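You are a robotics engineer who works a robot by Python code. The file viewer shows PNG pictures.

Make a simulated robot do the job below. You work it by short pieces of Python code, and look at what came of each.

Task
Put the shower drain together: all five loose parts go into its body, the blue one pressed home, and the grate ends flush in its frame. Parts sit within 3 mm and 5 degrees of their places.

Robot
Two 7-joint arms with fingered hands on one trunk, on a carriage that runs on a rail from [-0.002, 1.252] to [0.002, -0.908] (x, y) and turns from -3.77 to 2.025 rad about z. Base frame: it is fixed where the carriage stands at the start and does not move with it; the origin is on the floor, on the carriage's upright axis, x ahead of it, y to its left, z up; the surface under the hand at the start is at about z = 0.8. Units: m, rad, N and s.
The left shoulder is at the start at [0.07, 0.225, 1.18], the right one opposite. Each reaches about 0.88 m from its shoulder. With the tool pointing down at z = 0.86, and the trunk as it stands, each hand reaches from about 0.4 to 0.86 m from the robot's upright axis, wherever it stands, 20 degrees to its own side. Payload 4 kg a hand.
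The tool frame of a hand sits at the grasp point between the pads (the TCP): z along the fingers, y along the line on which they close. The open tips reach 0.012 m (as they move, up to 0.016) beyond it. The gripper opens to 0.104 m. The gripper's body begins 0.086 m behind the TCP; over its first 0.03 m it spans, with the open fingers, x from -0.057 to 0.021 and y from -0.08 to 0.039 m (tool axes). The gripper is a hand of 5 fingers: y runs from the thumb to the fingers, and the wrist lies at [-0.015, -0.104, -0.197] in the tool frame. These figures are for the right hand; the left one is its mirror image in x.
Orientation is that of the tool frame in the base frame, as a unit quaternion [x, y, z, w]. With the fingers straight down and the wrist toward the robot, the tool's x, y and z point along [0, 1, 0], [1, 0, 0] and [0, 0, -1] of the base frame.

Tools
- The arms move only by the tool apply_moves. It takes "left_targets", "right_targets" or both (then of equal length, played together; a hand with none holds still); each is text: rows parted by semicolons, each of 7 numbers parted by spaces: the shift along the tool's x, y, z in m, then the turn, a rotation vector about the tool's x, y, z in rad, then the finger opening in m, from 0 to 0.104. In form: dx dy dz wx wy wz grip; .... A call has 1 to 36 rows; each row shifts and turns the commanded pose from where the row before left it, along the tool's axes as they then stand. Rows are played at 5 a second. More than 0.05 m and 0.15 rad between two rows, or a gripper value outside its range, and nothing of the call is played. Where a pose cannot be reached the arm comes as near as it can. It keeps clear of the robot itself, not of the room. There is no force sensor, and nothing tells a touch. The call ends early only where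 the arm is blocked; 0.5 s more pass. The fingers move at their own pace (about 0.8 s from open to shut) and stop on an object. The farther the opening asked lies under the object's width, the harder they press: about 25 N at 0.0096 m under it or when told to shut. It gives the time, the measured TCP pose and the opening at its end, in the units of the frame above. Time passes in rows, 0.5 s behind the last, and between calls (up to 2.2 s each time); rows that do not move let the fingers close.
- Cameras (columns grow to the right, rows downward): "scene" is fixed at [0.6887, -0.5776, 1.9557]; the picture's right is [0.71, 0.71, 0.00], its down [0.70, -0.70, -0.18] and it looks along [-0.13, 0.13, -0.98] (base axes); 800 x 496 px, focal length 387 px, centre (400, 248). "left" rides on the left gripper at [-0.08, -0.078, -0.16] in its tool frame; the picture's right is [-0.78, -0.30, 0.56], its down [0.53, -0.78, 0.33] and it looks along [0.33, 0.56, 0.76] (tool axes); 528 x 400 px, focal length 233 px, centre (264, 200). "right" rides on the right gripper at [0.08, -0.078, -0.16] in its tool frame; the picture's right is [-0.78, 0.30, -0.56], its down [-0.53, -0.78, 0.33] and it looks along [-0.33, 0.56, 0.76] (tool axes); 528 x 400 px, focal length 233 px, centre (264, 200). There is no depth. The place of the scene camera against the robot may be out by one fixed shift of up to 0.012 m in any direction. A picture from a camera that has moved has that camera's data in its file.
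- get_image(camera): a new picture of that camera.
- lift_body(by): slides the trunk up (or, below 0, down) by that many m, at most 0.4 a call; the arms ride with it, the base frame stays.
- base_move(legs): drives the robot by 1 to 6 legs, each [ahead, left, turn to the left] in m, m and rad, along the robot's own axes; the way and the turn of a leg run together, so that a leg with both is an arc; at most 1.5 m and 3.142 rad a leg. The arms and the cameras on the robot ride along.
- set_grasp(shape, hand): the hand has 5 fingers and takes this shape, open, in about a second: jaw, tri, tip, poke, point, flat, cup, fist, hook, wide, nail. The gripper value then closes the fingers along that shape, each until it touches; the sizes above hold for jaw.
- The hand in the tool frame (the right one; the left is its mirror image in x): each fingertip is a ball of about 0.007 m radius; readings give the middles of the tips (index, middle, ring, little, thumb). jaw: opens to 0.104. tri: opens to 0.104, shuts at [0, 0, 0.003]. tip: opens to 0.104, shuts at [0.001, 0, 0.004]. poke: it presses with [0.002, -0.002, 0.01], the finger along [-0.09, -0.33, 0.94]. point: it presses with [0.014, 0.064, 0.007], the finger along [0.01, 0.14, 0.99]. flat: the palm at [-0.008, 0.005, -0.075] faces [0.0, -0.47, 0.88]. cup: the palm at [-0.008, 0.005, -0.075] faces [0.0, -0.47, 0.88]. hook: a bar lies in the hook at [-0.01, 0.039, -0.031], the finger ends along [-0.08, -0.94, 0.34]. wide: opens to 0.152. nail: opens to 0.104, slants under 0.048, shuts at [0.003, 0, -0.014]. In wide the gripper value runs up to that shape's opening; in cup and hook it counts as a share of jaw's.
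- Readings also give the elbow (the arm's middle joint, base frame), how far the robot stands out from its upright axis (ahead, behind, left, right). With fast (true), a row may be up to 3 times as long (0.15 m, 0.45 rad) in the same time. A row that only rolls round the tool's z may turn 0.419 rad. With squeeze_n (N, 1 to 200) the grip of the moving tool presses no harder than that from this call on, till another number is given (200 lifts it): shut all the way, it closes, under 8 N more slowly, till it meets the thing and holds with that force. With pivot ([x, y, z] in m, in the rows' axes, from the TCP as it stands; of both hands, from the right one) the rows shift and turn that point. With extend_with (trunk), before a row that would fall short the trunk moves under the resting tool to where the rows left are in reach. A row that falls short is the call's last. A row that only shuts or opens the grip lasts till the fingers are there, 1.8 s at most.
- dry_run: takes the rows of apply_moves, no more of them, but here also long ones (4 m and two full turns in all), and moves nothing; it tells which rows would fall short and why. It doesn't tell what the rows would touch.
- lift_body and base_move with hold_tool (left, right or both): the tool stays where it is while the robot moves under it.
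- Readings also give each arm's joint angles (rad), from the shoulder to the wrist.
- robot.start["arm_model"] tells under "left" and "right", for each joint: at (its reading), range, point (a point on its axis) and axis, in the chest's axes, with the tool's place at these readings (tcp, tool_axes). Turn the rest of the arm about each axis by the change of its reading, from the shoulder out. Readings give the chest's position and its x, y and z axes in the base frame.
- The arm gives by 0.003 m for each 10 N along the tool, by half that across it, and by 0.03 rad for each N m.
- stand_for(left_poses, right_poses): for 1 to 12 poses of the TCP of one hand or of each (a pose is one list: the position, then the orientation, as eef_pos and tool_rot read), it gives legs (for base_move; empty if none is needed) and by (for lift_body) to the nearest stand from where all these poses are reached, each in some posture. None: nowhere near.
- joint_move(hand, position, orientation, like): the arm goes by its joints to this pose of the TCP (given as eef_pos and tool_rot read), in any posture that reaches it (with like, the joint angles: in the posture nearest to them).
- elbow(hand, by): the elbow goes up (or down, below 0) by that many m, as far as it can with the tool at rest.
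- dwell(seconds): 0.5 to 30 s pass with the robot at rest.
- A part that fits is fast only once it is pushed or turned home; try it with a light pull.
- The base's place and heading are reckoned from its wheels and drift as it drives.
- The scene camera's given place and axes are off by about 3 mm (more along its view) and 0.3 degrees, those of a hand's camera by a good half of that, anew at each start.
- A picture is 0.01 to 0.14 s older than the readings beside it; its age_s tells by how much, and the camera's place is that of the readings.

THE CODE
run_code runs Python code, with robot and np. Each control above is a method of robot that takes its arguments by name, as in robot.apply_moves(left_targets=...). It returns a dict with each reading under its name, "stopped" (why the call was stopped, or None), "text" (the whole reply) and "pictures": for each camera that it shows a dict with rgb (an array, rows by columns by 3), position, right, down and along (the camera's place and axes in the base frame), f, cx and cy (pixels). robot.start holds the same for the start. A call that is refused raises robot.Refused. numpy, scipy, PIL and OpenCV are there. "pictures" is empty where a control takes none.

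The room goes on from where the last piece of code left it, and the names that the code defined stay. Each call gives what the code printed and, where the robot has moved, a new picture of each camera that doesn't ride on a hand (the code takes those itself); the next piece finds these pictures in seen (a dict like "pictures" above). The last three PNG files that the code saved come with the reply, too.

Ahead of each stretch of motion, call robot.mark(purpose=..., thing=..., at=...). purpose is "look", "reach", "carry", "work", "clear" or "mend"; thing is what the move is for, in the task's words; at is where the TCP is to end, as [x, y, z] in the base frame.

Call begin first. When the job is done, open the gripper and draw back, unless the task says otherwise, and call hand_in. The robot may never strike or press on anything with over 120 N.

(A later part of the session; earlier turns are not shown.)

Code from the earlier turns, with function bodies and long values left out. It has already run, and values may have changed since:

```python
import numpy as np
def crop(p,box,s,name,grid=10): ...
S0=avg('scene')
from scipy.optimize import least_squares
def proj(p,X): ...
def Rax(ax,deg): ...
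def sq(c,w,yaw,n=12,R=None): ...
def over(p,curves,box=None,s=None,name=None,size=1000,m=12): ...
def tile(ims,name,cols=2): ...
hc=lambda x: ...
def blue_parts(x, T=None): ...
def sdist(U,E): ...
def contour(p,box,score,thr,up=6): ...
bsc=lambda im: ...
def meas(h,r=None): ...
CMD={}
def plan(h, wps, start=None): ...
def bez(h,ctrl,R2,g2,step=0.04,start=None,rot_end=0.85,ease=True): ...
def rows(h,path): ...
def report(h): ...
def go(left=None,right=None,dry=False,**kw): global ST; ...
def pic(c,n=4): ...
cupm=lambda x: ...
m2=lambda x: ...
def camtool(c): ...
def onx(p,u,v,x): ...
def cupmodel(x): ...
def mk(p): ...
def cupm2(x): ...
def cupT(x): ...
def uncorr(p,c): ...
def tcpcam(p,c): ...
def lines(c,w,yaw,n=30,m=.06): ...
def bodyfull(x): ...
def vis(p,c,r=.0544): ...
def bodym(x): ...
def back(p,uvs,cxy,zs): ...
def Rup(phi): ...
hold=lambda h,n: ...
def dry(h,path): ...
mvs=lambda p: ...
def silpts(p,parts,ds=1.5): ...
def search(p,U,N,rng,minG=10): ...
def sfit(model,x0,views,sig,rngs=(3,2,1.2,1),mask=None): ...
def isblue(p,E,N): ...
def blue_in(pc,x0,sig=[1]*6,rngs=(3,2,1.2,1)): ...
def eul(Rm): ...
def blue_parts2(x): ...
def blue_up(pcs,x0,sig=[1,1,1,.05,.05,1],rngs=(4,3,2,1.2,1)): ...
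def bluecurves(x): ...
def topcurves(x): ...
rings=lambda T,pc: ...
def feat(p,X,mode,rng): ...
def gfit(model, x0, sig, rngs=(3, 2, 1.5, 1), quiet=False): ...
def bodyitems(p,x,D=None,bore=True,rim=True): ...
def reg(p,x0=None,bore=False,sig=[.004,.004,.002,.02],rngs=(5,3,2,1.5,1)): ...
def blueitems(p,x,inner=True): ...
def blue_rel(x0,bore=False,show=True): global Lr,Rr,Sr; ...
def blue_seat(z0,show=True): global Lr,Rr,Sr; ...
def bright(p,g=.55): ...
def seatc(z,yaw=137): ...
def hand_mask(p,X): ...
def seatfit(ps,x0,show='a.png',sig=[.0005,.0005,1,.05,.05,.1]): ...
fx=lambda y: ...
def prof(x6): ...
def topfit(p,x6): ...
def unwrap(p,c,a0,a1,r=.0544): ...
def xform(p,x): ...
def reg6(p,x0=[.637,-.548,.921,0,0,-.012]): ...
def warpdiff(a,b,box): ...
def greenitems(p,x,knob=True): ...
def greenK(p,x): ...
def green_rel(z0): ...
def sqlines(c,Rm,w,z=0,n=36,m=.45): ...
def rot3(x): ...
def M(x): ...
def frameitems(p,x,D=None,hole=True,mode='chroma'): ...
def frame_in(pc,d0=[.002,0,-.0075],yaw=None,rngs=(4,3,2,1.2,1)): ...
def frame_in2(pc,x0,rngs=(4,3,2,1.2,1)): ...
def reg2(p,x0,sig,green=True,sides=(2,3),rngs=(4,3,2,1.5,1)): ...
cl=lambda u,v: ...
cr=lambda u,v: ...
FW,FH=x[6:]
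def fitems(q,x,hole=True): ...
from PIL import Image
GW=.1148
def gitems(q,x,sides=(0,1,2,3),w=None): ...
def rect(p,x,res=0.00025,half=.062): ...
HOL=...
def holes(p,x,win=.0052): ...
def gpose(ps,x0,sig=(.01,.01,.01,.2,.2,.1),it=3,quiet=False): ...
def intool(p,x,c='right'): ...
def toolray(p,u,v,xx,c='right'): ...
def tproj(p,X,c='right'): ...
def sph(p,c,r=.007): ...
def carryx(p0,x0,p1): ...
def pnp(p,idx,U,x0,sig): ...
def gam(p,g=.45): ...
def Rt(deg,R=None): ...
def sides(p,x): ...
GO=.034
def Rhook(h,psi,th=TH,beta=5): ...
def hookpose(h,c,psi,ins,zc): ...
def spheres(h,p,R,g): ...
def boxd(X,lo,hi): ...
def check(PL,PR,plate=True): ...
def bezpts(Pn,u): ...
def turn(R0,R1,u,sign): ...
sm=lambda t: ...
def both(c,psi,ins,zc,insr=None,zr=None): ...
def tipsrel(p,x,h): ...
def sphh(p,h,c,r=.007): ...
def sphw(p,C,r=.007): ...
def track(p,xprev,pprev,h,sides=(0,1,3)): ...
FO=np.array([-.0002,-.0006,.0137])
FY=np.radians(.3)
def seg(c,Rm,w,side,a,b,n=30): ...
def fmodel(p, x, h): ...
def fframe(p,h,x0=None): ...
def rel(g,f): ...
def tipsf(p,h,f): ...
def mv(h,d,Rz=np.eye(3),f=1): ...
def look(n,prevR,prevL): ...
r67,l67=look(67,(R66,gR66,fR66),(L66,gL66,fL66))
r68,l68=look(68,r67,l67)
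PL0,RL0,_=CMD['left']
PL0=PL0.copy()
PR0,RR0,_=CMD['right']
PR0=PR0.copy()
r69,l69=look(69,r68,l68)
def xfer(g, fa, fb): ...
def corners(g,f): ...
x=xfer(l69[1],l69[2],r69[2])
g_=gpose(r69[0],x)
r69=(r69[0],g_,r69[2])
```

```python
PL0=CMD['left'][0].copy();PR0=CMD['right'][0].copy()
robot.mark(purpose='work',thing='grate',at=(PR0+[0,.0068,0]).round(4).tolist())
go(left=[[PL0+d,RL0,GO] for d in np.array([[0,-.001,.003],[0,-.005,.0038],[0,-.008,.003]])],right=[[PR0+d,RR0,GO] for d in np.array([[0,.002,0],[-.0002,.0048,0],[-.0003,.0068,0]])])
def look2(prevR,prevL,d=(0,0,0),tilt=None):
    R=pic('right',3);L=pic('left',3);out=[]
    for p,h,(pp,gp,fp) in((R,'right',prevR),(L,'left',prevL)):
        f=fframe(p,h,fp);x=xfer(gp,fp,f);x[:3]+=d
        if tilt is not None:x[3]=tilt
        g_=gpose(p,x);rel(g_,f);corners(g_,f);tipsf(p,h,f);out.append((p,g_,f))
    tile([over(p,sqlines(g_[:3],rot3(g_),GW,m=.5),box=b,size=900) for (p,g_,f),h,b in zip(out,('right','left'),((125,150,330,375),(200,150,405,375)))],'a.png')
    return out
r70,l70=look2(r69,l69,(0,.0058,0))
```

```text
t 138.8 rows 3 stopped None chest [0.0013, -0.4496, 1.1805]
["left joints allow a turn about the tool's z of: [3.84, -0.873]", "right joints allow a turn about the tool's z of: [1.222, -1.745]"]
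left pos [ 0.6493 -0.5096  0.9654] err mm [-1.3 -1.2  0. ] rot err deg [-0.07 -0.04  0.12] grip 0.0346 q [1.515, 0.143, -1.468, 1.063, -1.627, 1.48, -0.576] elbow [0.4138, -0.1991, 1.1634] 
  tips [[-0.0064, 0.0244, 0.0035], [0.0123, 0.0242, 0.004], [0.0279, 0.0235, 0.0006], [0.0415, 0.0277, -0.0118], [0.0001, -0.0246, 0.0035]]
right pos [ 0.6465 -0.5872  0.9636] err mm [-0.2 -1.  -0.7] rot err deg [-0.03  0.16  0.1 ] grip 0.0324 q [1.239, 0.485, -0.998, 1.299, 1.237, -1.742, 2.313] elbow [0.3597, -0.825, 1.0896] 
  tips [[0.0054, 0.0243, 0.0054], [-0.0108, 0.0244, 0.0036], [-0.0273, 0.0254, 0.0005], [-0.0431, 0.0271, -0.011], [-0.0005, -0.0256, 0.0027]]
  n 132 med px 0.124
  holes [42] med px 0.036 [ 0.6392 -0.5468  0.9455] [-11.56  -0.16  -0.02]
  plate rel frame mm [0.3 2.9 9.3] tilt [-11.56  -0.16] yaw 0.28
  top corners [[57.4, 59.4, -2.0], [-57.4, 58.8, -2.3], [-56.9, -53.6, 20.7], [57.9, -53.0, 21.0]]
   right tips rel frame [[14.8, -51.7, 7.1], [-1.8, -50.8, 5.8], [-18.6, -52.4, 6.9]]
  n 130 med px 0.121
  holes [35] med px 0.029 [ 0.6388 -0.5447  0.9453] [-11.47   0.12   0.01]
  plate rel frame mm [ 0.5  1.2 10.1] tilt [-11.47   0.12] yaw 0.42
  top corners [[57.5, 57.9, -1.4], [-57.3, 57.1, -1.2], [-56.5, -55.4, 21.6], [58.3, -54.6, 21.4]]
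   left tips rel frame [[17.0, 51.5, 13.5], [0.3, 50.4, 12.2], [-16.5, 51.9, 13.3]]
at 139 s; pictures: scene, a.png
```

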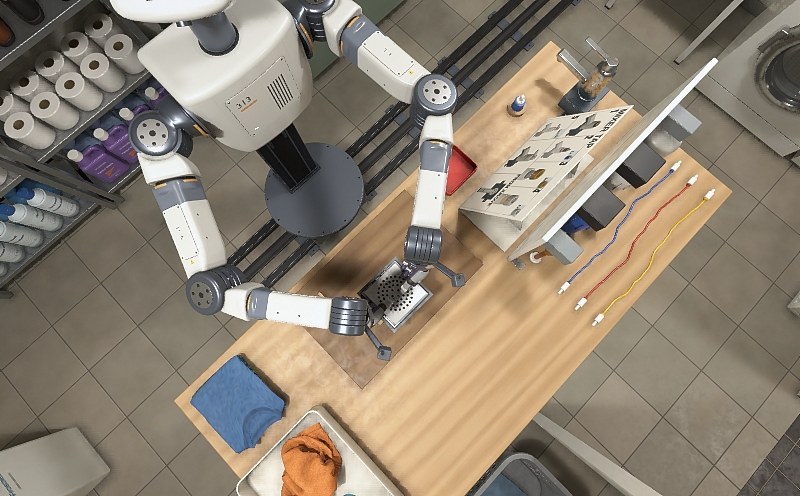

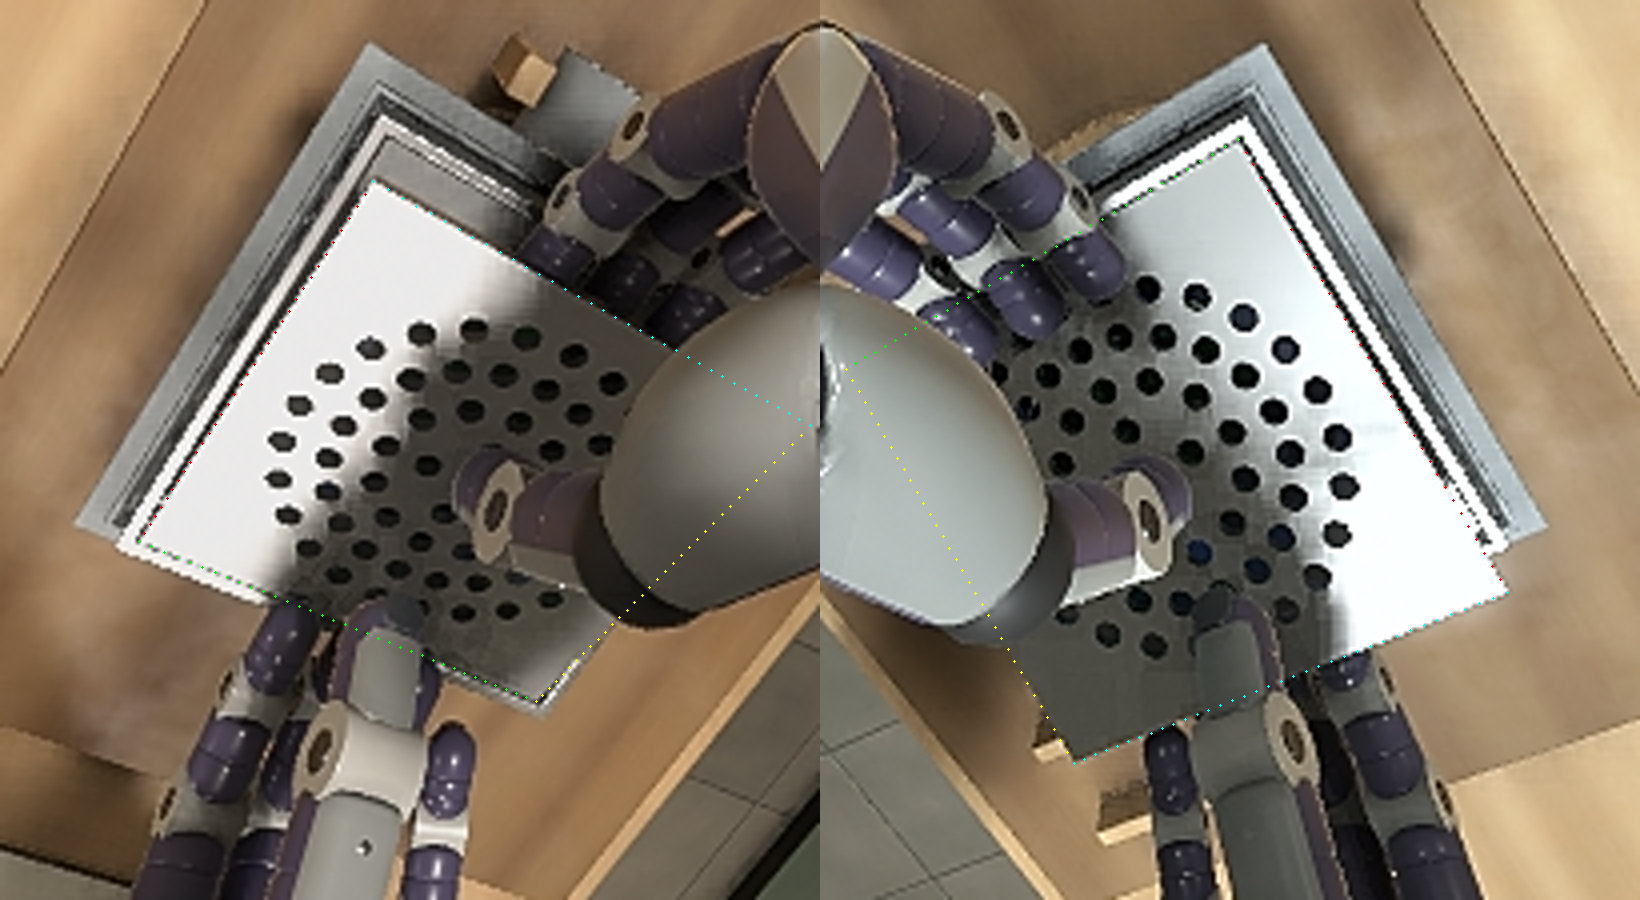

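```python
PL0=CMD['left'][0].copy();PR0=CMD['right'][0].copy()
robot.mark(purpose='work',thing='grate',at=(PR0+[-.0006,-.019,.001]).round(4).tolist())
dl=np.array([[0,0,-.004],[0,0,-.0062]]+[[0,0,-.0062]]*3+[[0,0,-.0066]]*2)
dr=np.array([[0,0,0],[-.0003,-.001,.0003],[-.0006,-.005,.001],[-.0006,-.009,.0014],[-.0006,-.0125,.0014],[-.0006,-.016,.0012],[-.0006,-.019,.001]])
go(left=[[PL0+d,RL0,GO] for d in dl],right=[[PR0+d,RR0,GO] for d in dr])
r71,l71=look2(r70,l70,(0,-.0012,-.0112),tilt=0)
```

```text
t 140.8 rows 7 stopped None chest [0.0002, -0.449, 1.1812]
["left joints allow a turn about the tool's z of: [3.84, -0.873]", "right joints allow a turn about the tool's z of: [1.222, -1.92]"]
left pos [ 0.6502 -0.5085  0.9597] err mm [-0.4 -0.1  0.9] rot err deg [-0.07 -0.04  0.12] grip 0.035 q [1.504, 0.145, -1.475, 1.066, -1.634, 1.47, -0.576] elbow [0.4146, -0.1978, 1.159] 
  tips [[-0.0064, 0.0244, 0.0035], [0.0122, 0.0235, 0.003], [0.0279, 0.0235, 0.0006], [0.0415, 0.0277, -0.0118], [0.0001, -0.0246, 0.0035]]
right pos [ 0.6459 -0.6068  0.9659] err mm [-0.2 -1.6  0.6] rot err deg [-0.02  0.26  0.15] grip 0.034 q [1.241, 0.527, -1.002, 1.306, 1.257, -1.735, 2.286] elbow [0.355, -0.8352, 1.0916] 
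  tips [[0.007, 0.0243, 0.0037], [-0.0108, 0.0244, 0.0036], [-0.0272, 0.0235, -0.0008], [-0.0431, 0.0271, -0.011], [-0.0005, -0.0256, 0.0027]]
  n 124 med px 0.119
  holes [47] med px 0.041 [ 0.6379 -0.549   0.9351] [-0.13 -0.21 -0.04]
  plate rel frame mm [-0.   1.7 -2.1] tilt [-0.13 -0.21] yaw 0.15
  top corners [[57.3, 59.3, -2.1], [-57.5, 59.0, -2.5], [-57.3, -55.8, -2.2], [57.5, -55.5, -1.8]]
   right tips rel frame [[13.8, -70.7, 8.7], [-2.8, -69.7, 7.4], [-19.6, -71.3, 8.5]]
  n 131 med px 0.126
  holes [37] med px 0.041 [ 0.6394 -0.5449  0.9336] [-0.06 -0.08 -0.11]
  plate rel frame mm [ 0.1 -0.1 -1.2] tilt [-0.06 -0.08] yaw 0.39
  top corners [[57.1, 57.7, -1.2], [-57.7, 56.9, -1.4], [-56.9, -57.9, -1.3], [57.9, -57.1, -1.1]]
   left tips rel frame [[16.6, 52.3, 6.9], [-0.0, 51.2, 5.6], [-16.9, 52.7, 6.7]]
at 141 s; pictures: scene, a.png
```

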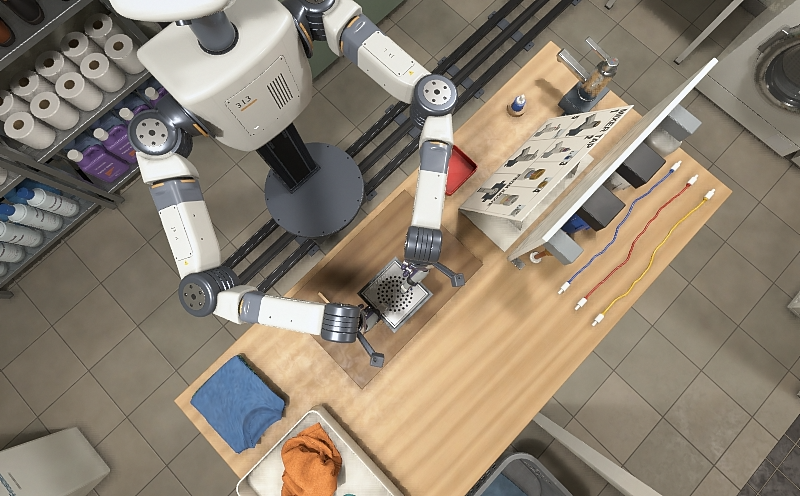

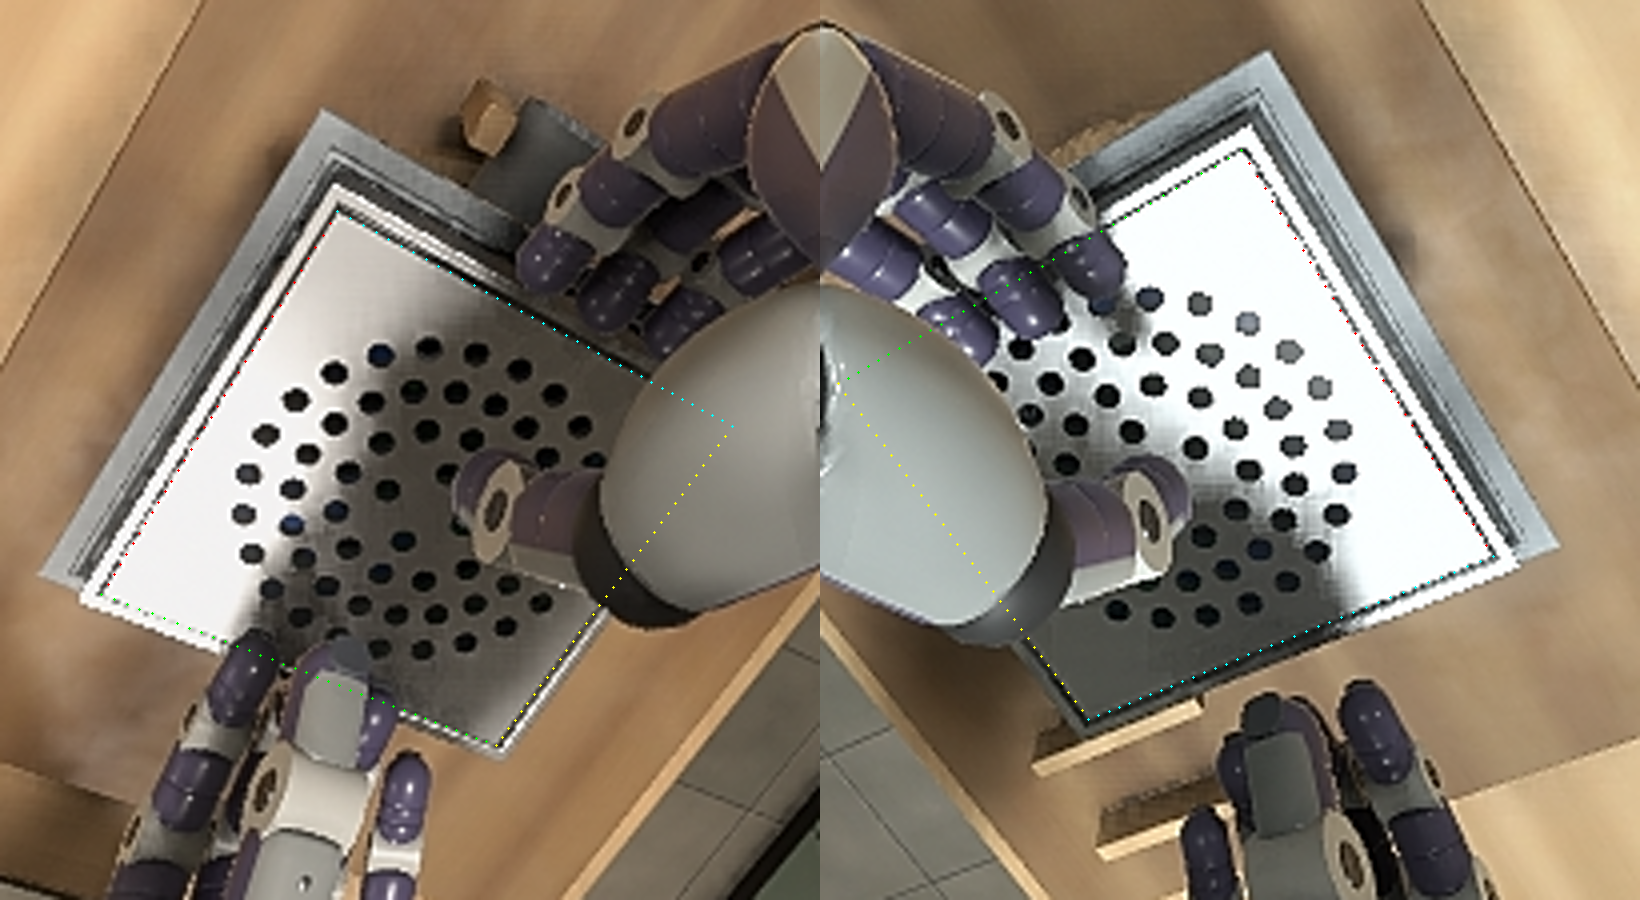

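```python
PL0=CMD['left'][0].copy();PR0=CMD['right'][0].copy()
u=np.array([.08,.25,.47,.69,.88,1]);gs=[GO,GO,.045,.062,.08,.09]
XL=bezpts([PL0,PL0+[0,0,.05],PL0+[-.01,.04,.07],PL0+[-.04,.10,.075]],u);XR=bezpts([PR0,PR0+[0,-.01,.04],PR0+[-.01,-.05,.055],PR0+[-.03,-.10,.06]],u)
PL=[[x,RL0,g] for x,g in zip(XL,gs)];PR=[[x,RR0,g] for x,g in zip(XR,gs)]
check(PL,PR)
t=robot.dry_run(left_targets=rows('left',PL),right_targets=rows('right',PR))['text'].split('\n')[0];print(t)
if t.startswith('every row'):
    robot.mark(purpose='clear',thing='grate',at=XR[-1].round(4).tolist())
    go(left=PL,right=PR)
    R72=pic('right');L72=pic('left');S72=pic('scene')
    Image.fromarray(R72['rgb']).resize((1056,800),Image.LANCZOS).save('r72.png')
    Image.fromarray(L72['rgb']).resize((1056,800),Image.LANCZOS).save('l72.png')
    crop(S72,(335,235,455,355),8,'b.png');
```

```text
0 hands 45 4 4 body 8 12 grate 208 128 zmin 0.942 0.947 ymaxL -0.39 ik 0.0 0.0 q6 1.48 -1.75
1 hands 65 4 4 body 31 33 grate 226 141 zmin 0.966 0.965 ymaxL -0.38 ik 0.0 0.0 q6 1.52 -1.78
2 hands 102 4 4 body 51 56 grate 256 147 zmin 0.983 0.977 ymaxL -0.36 ik 0.0 0.0 q6 1.56 -1.81
3 hands 143 4 4 body 71 81 grate 283 148 zmin 0.989 0.981 ymaxL -0.33 ik 0.0 0.0 q6 1.58 -1.84
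4 hands 178 4 4 body 93 104 grate 301 145 zmin 0.987 0.979 ymaxL -0.31 ik 0.0 0.0 q6 1.59 -1.85
5 hands 201 4 4 body 108 120 grate 312 142 zmin 0.986 0.977 ymaxL -0.29 ik 0.0 0.0 q6 1.60 -1.85
every row is in reach
t 142.5 rows 6 stopped None chest [0.0001, -0.4495, 1.1798]
["left joints allow a turn about the tool's z of: [2.094, -4.887]", "right joints allow a turn about the tool's z of: [1.222, -3.665]"]
left pos [ 0.6095 -0.4066  1.036 ] err mm [-1.1  1.8  2.2] rot err deg [-0.07 -0.04  0.12] grip 0.0906 q [1.593, 0.468, -1.401, 1.428, -1.546, 1.602, -0.524] elbow [0.3858, -0.091, 1.1921] 
  tips [[-0.0059, 0.052, 0.0039], [0.0109, 0.0523, 0.0043], [0.0273, 0.0528, 0.0012], [0.0427, 0.0513, -0.0159], [0.0001, -0.0529, 0.0024]]
right pos [ 0.6152 -0.7054  1.0269] err mm [-0.9 -0.2  1.6] rot err deg [-0.03  0.11  0.21] grip 0.0906 q [1.328, 0.766, -0.986, 1.401, 1.407, -1.822, 2.192] elbow [0.3173, -0.9015, 1.1302] 
  tips [[0.0056, 0.0516, 0.0038], [-0.0113, 0.0519, 0.0041], [-0.0286, 0.0516, 0.0002], [-0.043, 0.0523, -0.0157], [-0.0002, -0.0527, 0.0028]]
at 143 s; pictures: scene, r72.png, l72.png, b.png
```

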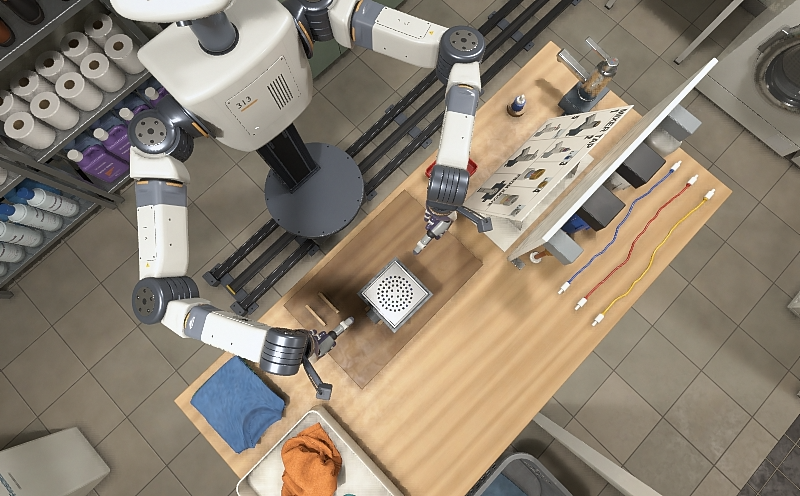

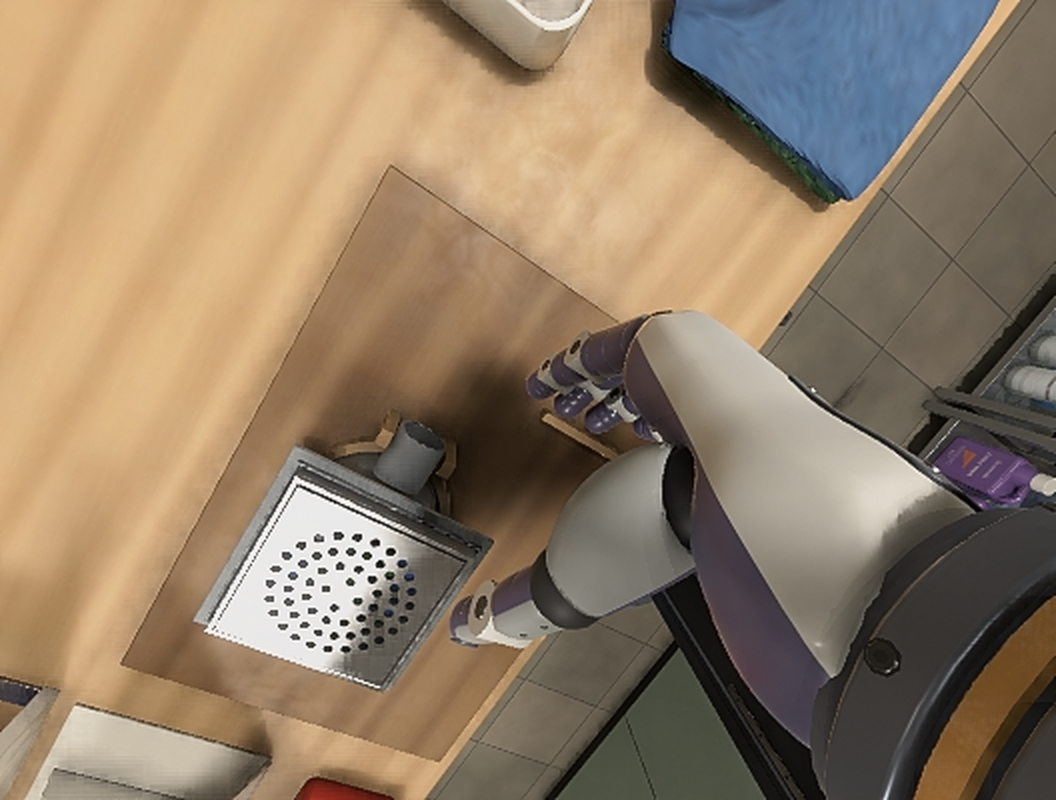

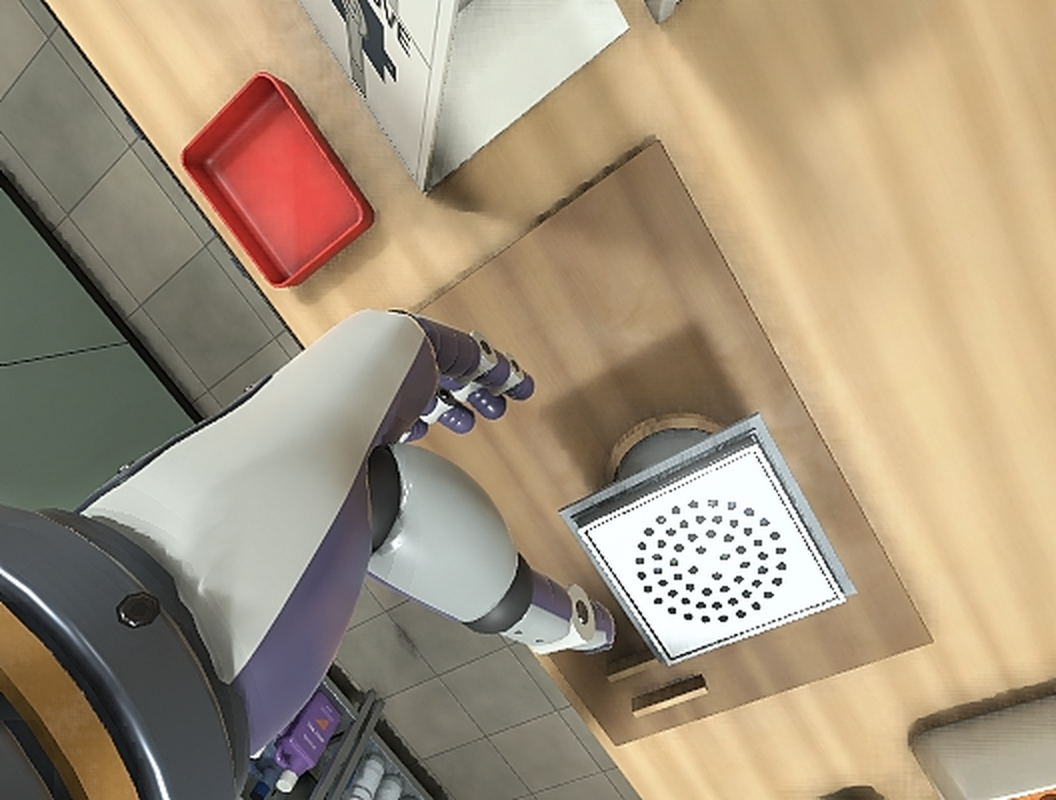

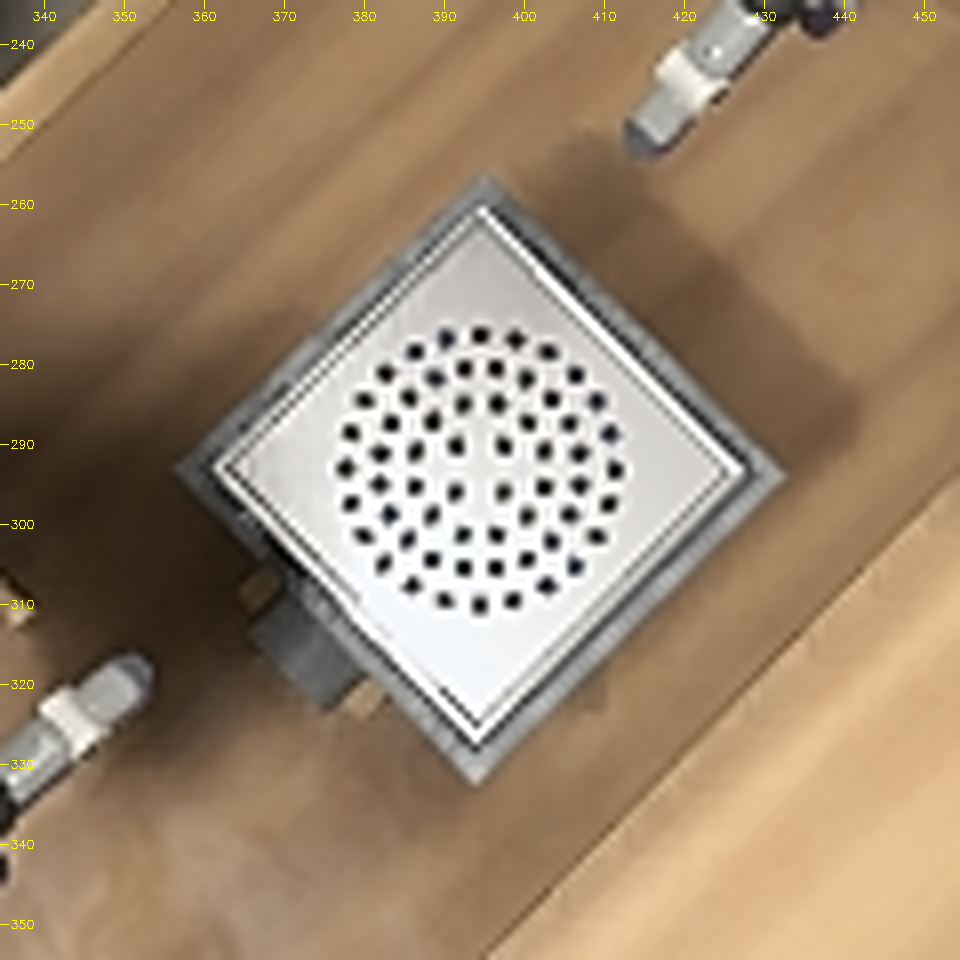

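```python
def fullframe(p):
    f0=np.r_[.638,-.5475,.935,np.radians(-.4)]
    def M(x,fr=True):
        Rm=Rax([0,0,1],np.degrees(x[3]));Rb=Rax([0,0,1],np.degrees(x[3]-FY));b=x[:3]-FO;far=1 if p['position'][1]<-.55 else 3
        o=[(p,seg(b,Rb,.144,s,-.066,.066),'chroma') for s in range(4) if s not in(far,2)]
        if fr:o+=[(p,seg(x[:3],Rm,FW,s,-.056,.056),'edge') for s in range(4)]
        return o
    x=gfit(lambda x:M(x,False),f0,[.005,.005,.002,.02],rngs=(4,3,2),quiet=True);return gfit(M,x,[.005,.005,.005,.02],rngs=(1.5,1,1)),M
V=[]
for p in(R72,L72):
    f,M=fullframe(p);g_=gpose(p,np.r_[f[:3]+[0,.0008,-.001],0,0,f[3]]);rel(g_,f);V.append((p,f,holes(p,g_),M))
def res(x):
    o=[]
    for p,f,(k,U),_ in V:
        X=(HOL[k]*x[6]@rot3(x).T+x[:3])@Rax([0,0,1],np.degrees(f[3])).T+f[:3];o.append((proj(p,X)-U).ravel())
    return np.concatenate(o)
s=least_squares(res,np.r_[0,0,0,0,0,0,1.],loss='cauchy',f_scale=.15,x_scale=.001);print('two-view grate rel frame top mm',(s.x[:3]*1000).round(2),'deg',np.degrees(s.x[3:6]).round(2),'scale',s.x[6].round(4),'px',np.median(np.abs(s.fun)).round(3))
tile([over(V[0][0],[i[1] for i in V[0][3](V[0][1])],box=(85,205,260,355),size=880),over(V[1][0],[i[1] for i in V[1][3](V[1][1])],box=(265,195,440,345),size=880)],'a.png')
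tile([S0['rgb'],S72['rgb']],'b.png',2)
```

```text
n 116 med px 0.115
  holes [58] med px 0.052 [ 0.6372 -0.5488  0.9343] [-0.12 -0.   -0.1 ]
  plate rel frame mm [ 0.2  3.9 -1.4] tilt [-0.12 -0.  ] yaw 0.22
  n 165 med px 0.121
  holes [59] med px 0.053 [ 0.6387 -0.5461  0.9342] [-0.05  0.18 -0.21]
  plate rel frame mm [ 0.3 -0.1 -0.8] tilt [-0.05  0.18] yaw 0.14
two-view grate rel frame top mm [0.71 1.62 1.47] deg [-0.18  0.04  0.21] scale 0.9903 px 0.06
at 143 s; pictures: a.png, b.png
```

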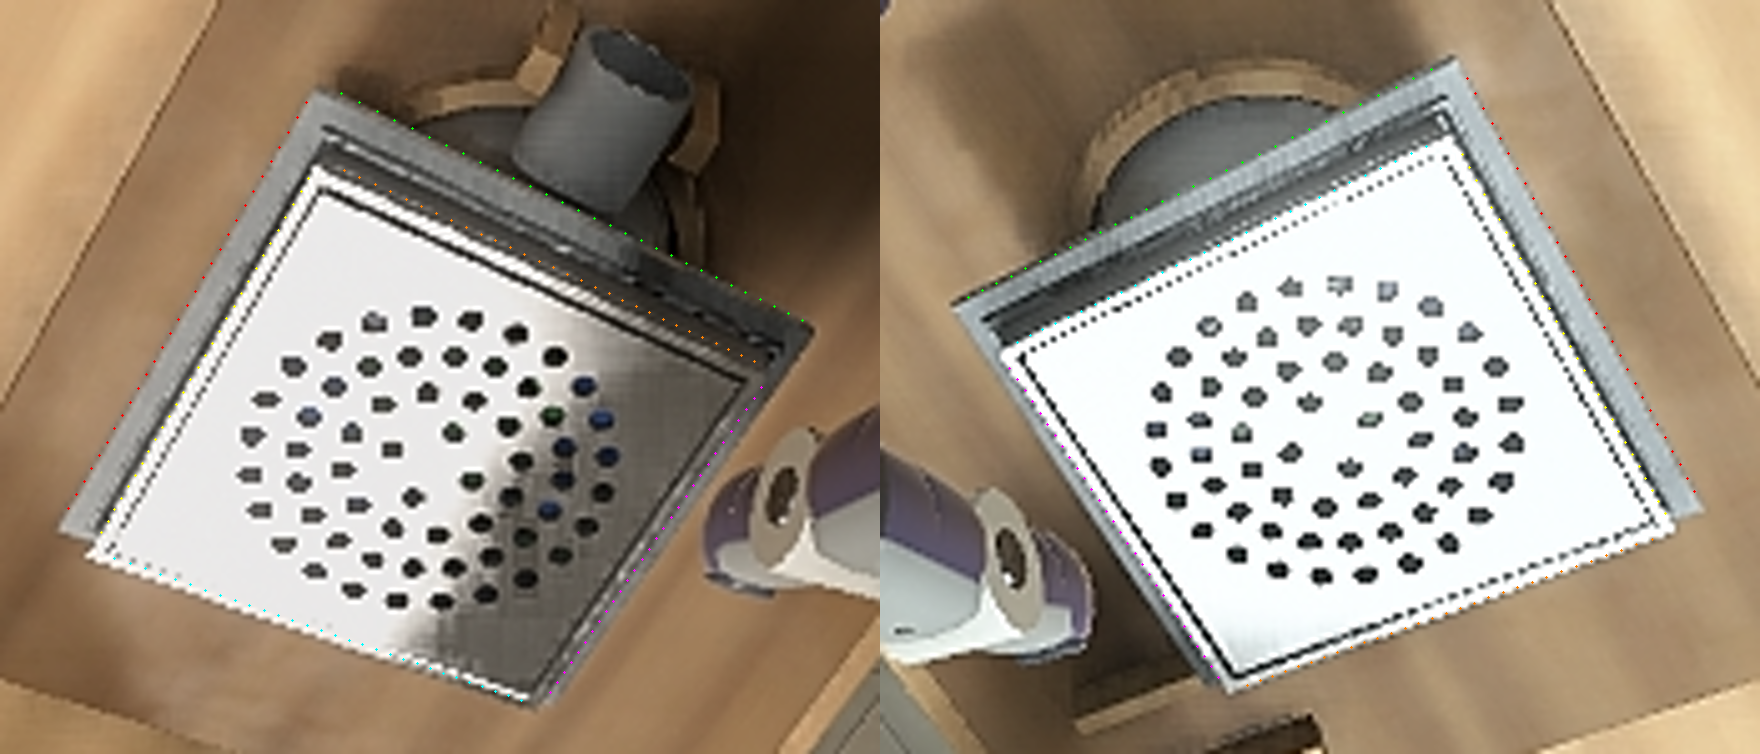

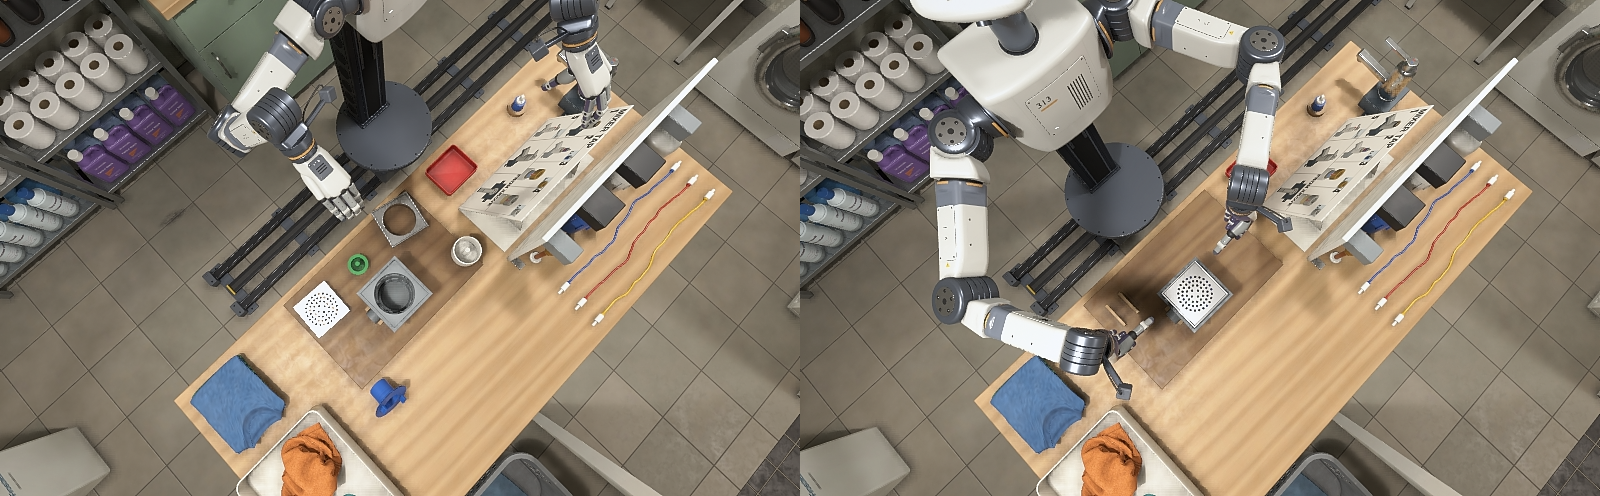

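```python
p=R72;U=np.array([[101.9,315.3],[192.4,345.7],[237.1,279],[147.8,238.2]]);C=np.array([[1,1,0],[-1,1,0],[-1,-1,0],[1,-1,0]])*FW/2
f=least_squares(lambda x:(proj(p,C@Rax([0,0,1],np.degrees(x[3])).T+x[:3])-U).ravel(),V[0][1],x_scale=.001).x;print(f,V[0][1])
def MF(p):return lambda x:[(p,seg(x[:3],Rax([0,0,1],np.degrees(x[3])),FW,s,-.056,.056),'edge') for s in range(4)]
fs=[gfit(MF(R72),f,[.005,.005,.005,.02],rngs=(1.2,1,.8)),gfit(MF(L72),V[1][1],[.005,.005,.005,.02],rngs=(1.2,1,.8))]
V=[(v[0],f_,v[2],v[3]) for v,f_ in zip(V,fs)];print(fs)
s=least_squares(res,np.r_[0,0,0,0,0,0,1.],loss='cauchy',f_scale=.15,x_scale=.001);print('two-view grate rel frame top mm',(s.x[:3]*1000).round(2),'deg',np.degrees(s.x[3:6]).round(2),'scale',s.x[6].round(4),'px',np.median(np.abs(s.fun)).round(3))
tile([over(V[0][0],[i[1] for i in V[0][3](V[0][1])],box=(85,205,260,355),size=880),over(V[1][0],[i[1] for i in V[1][3](V[1][1])],box=(265,195,440,345),size=880)],'a.png')
```

```text
[ 0.6373 -0.5502  0.9345  0.0003] [ 0.6369 -0.5528  0.9357 -0.0056]
  n 113 med px 0.087
  n 124 med px 0.081
[array([ 0.637 , -0.5507,  0.936 , -0.0058]), array([ 0.6384, -0.546 ,  0.935 , -0.0062])]
two-view grate rel frame top mm [ 0.48  0.52 -0.02] deg [-0.21  0.03  0.22] scale 0.9952 px 0.064
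at 143 s; pictures: a.png
```

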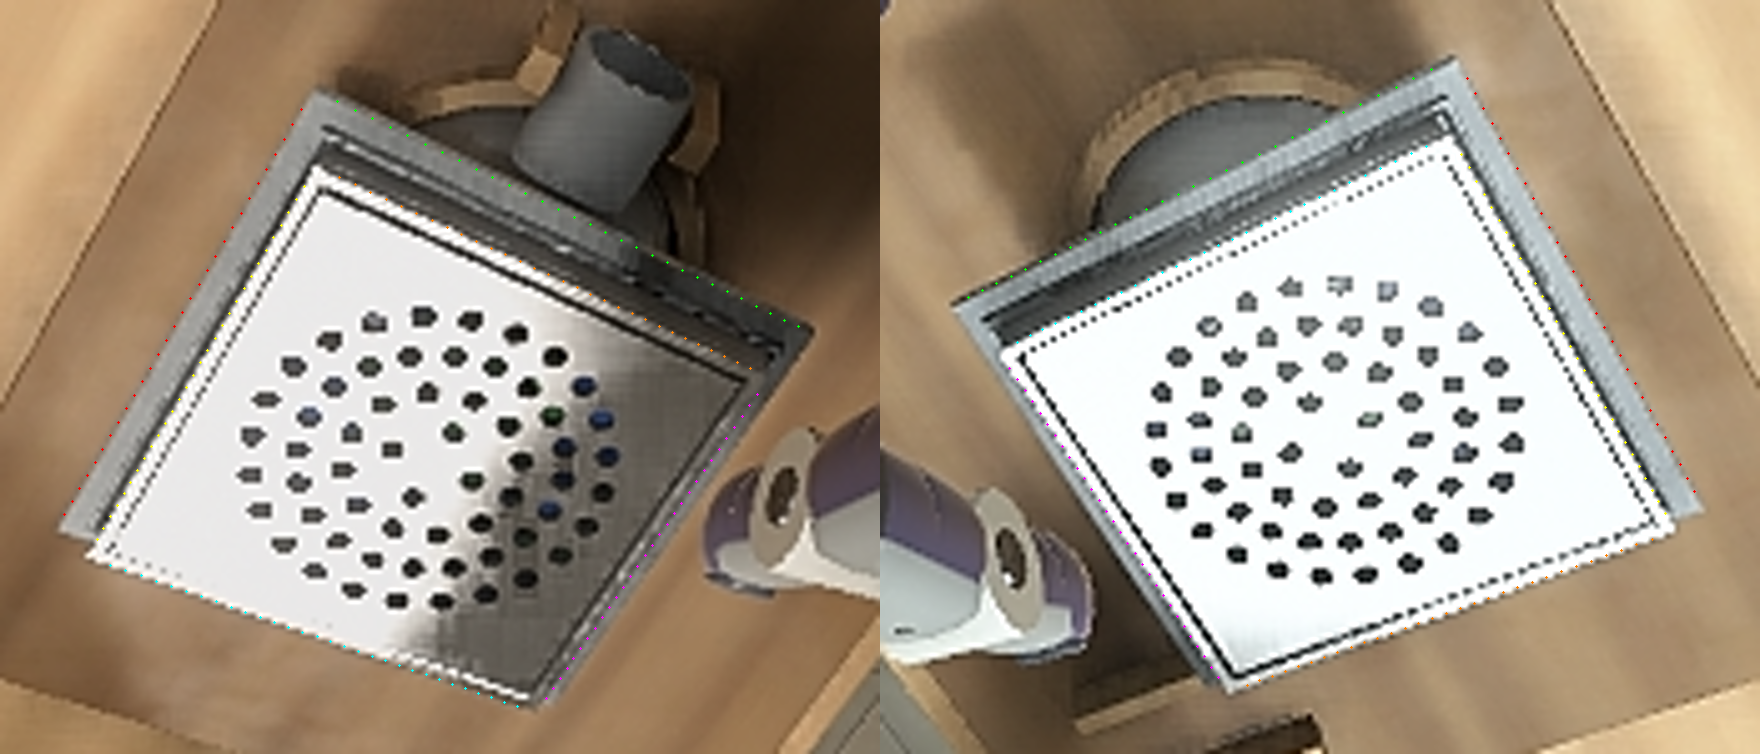

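Request:
hand_in()

```text
Handed in.
```

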